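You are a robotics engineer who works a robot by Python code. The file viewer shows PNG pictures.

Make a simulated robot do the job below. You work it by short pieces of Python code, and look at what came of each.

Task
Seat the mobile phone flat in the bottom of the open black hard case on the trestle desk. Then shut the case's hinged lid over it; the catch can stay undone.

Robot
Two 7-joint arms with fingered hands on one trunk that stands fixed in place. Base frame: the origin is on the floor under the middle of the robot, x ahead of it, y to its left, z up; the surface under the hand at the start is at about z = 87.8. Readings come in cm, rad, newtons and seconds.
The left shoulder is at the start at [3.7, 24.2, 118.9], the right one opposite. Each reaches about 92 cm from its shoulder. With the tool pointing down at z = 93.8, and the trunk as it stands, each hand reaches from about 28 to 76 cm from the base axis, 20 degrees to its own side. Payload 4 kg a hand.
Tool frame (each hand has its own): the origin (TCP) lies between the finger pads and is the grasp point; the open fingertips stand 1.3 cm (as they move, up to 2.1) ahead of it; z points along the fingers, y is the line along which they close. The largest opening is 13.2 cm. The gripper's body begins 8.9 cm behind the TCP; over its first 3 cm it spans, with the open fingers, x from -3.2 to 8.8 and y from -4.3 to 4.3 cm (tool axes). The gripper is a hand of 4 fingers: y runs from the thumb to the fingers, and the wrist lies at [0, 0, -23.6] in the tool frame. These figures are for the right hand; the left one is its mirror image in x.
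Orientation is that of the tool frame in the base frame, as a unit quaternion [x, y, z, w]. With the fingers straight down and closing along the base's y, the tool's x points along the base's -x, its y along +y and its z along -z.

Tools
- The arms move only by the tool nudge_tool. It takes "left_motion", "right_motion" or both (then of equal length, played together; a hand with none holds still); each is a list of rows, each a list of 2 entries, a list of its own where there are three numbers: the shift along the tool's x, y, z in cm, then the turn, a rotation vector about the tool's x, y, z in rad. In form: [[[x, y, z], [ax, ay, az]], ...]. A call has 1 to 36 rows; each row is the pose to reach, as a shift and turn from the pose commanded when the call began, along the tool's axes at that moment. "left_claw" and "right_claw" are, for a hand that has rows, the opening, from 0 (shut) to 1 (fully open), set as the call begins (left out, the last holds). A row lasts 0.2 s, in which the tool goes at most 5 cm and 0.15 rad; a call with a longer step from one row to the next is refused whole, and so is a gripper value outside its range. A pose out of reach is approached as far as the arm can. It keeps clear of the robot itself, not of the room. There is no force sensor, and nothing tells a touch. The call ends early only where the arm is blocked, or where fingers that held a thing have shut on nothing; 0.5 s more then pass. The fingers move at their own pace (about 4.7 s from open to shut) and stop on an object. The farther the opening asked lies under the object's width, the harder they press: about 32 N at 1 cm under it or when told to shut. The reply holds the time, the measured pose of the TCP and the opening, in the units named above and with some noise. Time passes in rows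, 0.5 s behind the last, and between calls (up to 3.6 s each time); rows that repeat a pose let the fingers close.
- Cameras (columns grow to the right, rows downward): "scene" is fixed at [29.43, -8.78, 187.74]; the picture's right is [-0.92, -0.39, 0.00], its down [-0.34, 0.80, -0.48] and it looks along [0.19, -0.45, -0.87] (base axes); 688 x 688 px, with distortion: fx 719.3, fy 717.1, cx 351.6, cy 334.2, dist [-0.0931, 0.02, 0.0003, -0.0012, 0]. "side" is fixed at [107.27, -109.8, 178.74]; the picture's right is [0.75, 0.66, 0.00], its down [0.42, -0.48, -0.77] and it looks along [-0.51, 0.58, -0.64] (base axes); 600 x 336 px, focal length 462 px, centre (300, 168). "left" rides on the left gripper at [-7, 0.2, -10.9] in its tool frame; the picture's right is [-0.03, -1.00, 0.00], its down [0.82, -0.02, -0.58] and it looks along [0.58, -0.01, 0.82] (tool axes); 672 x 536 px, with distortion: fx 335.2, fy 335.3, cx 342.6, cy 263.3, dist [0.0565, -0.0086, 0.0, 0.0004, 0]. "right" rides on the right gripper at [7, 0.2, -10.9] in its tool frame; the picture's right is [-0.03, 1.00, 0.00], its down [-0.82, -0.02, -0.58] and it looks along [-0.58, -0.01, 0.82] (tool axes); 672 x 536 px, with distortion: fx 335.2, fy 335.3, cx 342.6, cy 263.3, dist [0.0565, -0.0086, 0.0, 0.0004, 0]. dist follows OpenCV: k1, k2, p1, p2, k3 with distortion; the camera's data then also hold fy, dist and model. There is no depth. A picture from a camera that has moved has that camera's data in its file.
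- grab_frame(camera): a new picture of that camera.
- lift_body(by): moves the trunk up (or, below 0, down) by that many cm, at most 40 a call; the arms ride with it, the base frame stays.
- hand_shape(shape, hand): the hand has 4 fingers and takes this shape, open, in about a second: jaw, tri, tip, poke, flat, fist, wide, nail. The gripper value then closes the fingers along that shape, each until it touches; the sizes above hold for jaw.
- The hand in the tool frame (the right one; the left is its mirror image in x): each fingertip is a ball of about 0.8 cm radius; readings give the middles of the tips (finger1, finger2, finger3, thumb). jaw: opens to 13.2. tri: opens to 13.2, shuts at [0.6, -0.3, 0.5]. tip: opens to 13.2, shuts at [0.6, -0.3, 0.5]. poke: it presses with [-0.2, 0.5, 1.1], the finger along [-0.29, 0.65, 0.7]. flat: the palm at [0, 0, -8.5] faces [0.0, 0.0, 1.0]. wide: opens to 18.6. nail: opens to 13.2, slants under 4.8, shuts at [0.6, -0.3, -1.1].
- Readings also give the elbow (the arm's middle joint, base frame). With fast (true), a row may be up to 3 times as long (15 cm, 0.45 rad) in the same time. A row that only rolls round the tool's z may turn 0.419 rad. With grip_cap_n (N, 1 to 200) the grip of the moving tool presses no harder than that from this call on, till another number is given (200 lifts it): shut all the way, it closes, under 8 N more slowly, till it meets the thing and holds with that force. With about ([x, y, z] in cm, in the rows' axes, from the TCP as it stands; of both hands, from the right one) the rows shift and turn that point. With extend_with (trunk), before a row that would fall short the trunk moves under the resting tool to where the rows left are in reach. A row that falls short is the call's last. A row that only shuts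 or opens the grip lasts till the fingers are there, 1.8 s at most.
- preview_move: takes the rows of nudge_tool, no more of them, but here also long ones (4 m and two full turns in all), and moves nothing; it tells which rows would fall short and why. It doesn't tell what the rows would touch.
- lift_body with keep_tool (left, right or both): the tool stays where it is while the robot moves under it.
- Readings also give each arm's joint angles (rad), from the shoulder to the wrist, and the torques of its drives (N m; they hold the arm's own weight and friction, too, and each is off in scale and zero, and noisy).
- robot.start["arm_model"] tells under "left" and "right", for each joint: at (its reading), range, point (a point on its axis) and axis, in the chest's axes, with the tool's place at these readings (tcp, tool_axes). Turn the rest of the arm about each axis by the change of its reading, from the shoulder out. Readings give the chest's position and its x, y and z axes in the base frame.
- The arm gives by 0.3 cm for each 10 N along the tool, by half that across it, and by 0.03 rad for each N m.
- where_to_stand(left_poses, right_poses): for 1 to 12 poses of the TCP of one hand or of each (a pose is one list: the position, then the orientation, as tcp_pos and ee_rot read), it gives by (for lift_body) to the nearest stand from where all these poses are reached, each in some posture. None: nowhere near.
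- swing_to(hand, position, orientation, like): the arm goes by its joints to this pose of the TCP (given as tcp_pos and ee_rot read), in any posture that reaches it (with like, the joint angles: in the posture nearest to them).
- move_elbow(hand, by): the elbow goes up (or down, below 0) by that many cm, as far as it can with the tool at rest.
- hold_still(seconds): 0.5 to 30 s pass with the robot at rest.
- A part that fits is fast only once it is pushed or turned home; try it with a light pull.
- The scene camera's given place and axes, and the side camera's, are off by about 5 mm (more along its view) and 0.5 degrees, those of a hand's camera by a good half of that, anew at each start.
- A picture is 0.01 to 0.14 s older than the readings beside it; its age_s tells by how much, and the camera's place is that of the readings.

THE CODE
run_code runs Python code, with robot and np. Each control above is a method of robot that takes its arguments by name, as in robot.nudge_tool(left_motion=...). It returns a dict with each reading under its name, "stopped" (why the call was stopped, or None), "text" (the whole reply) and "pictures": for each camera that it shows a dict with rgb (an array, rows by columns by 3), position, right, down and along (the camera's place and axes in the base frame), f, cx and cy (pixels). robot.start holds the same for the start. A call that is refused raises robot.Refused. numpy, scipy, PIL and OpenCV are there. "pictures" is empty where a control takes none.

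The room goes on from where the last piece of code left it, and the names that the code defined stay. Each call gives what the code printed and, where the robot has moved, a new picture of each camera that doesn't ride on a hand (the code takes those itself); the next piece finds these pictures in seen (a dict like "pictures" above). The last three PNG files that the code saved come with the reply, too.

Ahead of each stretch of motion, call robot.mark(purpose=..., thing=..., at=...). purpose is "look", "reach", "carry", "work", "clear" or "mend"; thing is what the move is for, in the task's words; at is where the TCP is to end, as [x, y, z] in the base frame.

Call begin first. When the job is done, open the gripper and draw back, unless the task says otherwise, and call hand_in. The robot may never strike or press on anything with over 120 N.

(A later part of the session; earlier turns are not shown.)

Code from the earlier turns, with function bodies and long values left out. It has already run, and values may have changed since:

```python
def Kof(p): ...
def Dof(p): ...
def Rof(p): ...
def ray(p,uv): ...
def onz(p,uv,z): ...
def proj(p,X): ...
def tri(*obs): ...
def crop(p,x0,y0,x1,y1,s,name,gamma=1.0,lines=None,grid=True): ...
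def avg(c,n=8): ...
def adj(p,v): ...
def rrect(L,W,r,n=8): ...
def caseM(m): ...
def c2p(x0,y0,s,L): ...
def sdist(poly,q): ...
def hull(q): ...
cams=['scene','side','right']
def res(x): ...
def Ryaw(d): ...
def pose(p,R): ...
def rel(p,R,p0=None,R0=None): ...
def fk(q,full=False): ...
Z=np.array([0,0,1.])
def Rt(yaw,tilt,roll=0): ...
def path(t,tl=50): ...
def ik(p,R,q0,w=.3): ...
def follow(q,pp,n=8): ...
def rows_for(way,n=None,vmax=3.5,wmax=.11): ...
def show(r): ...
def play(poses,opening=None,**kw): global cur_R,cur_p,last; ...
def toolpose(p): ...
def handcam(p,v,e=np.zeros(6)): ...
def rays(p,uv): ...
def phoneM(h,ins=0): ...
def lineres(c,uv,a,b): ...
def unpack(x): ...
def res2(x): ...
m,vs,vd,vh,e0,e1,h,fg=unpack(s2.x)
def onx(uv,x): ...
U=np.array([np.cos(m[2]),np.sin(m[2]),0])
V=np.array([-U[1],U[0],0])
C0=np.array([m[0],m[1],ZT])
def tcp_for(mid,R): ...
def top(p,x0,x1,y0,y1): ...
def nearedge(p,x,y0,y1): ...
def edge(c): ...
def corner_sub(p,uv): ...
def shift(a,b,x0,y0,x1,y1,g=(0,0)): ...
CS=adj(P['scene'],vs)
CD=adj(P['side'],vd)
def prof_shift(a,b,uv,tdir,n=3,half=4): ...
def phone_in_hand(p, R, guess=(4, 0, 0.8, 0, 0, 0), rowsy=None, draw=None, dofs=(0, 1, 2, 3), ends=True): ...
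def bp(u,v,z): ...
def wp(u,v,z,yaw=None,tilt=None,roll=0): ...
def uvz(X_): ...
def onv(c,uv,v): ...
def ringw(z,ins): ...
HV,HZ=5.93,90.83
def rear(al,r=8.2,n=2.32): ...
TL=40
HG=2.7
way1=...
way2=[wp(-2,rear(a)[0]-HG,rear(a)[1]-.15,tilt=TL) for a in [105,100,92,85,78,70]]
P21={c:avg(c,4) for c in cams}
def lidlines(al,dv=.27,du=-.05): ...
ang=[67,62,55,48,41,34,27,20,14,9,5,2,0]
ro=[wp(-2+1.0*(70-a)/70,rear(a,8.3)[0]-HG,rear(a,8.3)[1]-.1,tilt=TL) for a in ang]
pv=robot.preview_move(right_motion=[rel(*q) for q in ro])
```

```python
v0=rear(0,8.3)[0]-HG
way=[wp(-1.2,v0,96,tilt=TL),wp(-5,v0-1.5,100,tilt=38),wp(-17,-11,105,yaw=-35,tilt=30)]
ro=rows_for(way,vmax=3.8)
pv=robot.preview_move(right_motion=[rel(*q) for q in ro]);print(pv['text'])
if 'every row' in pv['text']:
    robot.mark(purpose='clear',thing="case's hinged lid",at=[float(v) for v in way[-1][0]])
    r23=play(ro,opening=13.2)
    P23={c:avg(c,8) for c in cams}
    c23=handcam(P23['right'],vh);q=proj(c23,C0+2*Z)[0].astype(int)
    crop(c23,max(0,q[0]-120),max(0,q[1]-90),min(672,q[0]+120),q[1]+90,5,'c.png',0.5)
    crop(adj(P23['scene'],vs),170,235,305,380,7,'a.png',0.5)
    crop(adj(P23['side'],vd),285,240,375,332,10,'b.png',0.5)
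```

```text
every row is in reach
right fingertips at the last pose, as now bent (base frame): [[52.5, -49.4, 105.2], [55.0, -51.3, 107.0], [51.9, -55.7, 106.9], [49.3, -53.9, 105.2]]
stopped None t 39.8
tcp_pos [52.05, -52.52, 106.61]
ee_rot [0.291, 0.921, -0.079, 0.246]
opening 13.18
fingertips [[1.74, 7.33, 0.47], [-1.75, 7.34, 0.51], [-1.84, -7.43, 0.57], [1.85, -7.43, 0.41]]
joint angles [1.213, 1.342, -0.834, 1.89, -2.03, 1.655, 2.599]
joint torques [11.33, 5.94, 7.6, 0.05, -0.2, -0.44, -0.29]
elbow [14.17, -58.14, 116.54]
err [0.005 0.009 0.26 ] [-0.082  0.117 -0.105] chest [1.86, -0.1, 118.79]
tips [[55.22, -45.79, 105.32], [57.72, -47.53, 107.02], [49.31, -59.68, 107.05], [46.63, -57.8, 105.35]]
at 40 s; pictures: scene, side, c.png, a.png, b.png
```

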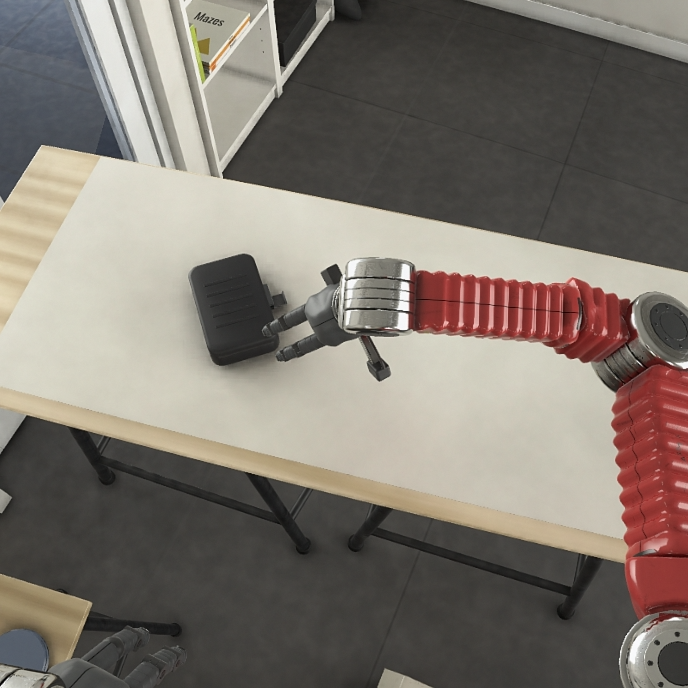

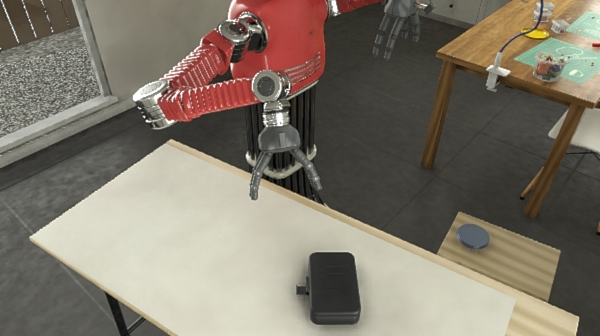

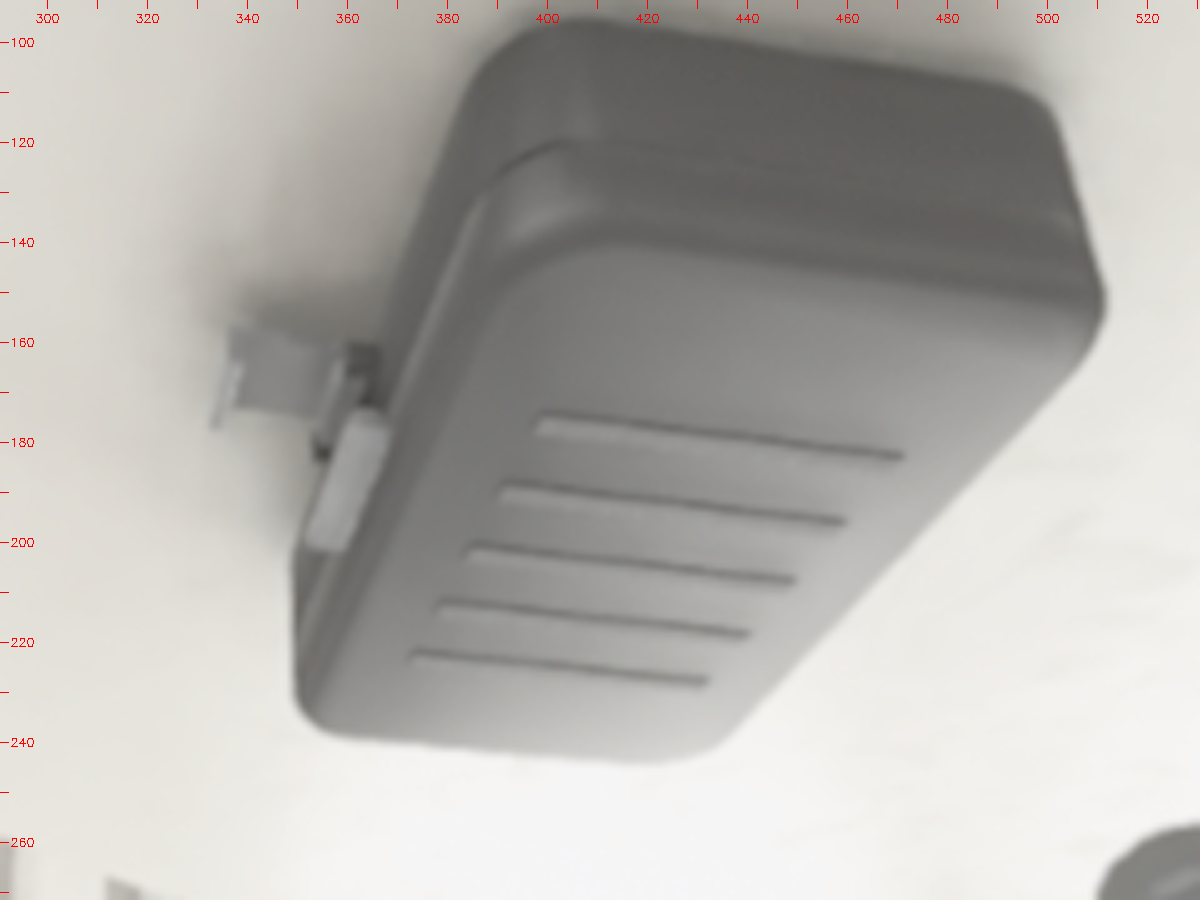

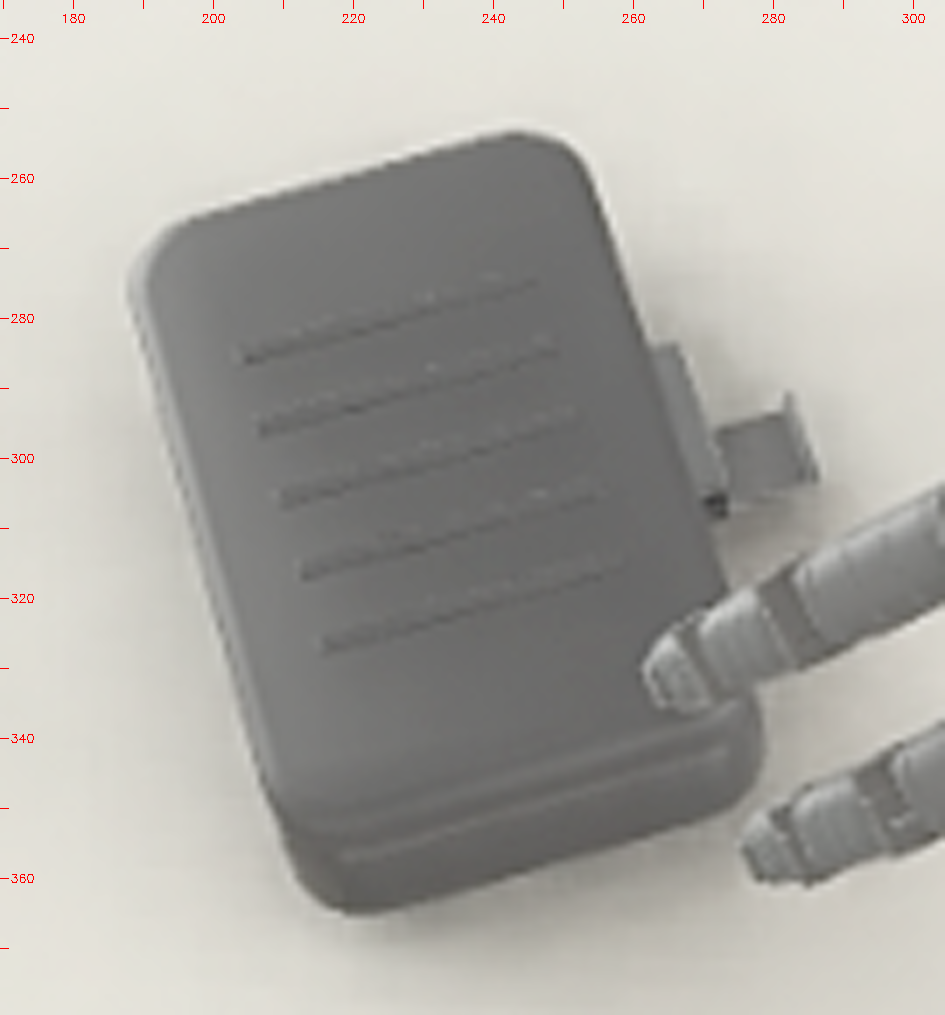

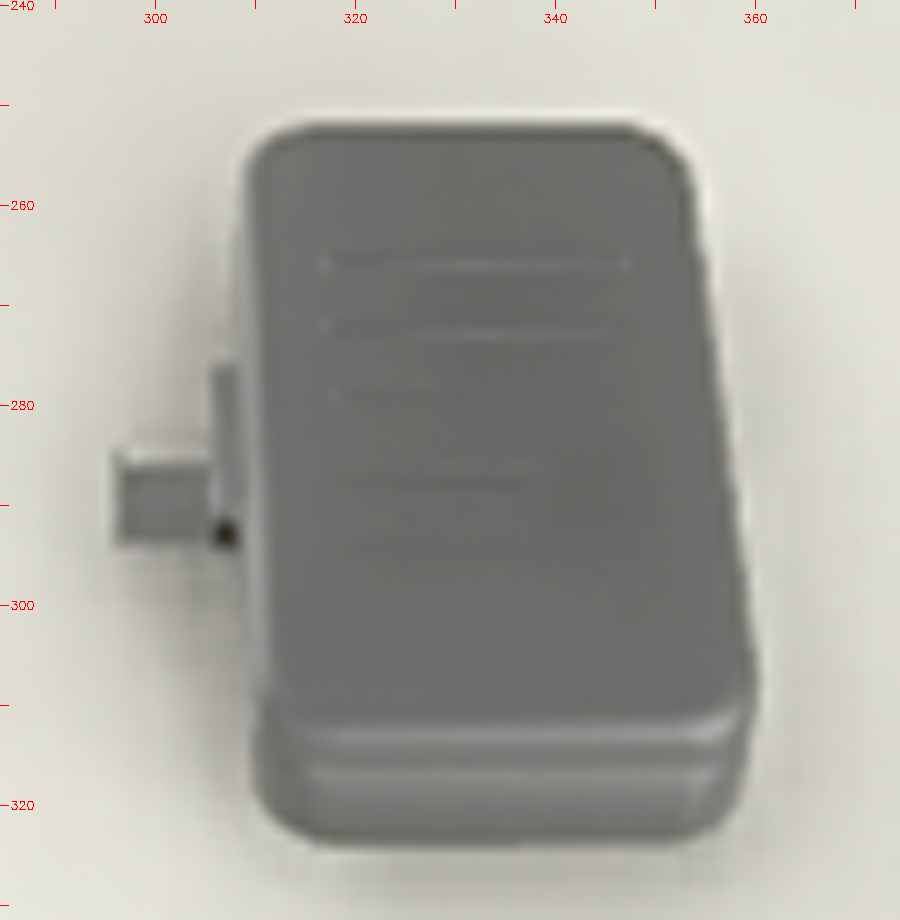

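Request:
hand_in()

```text
Handed in.
```

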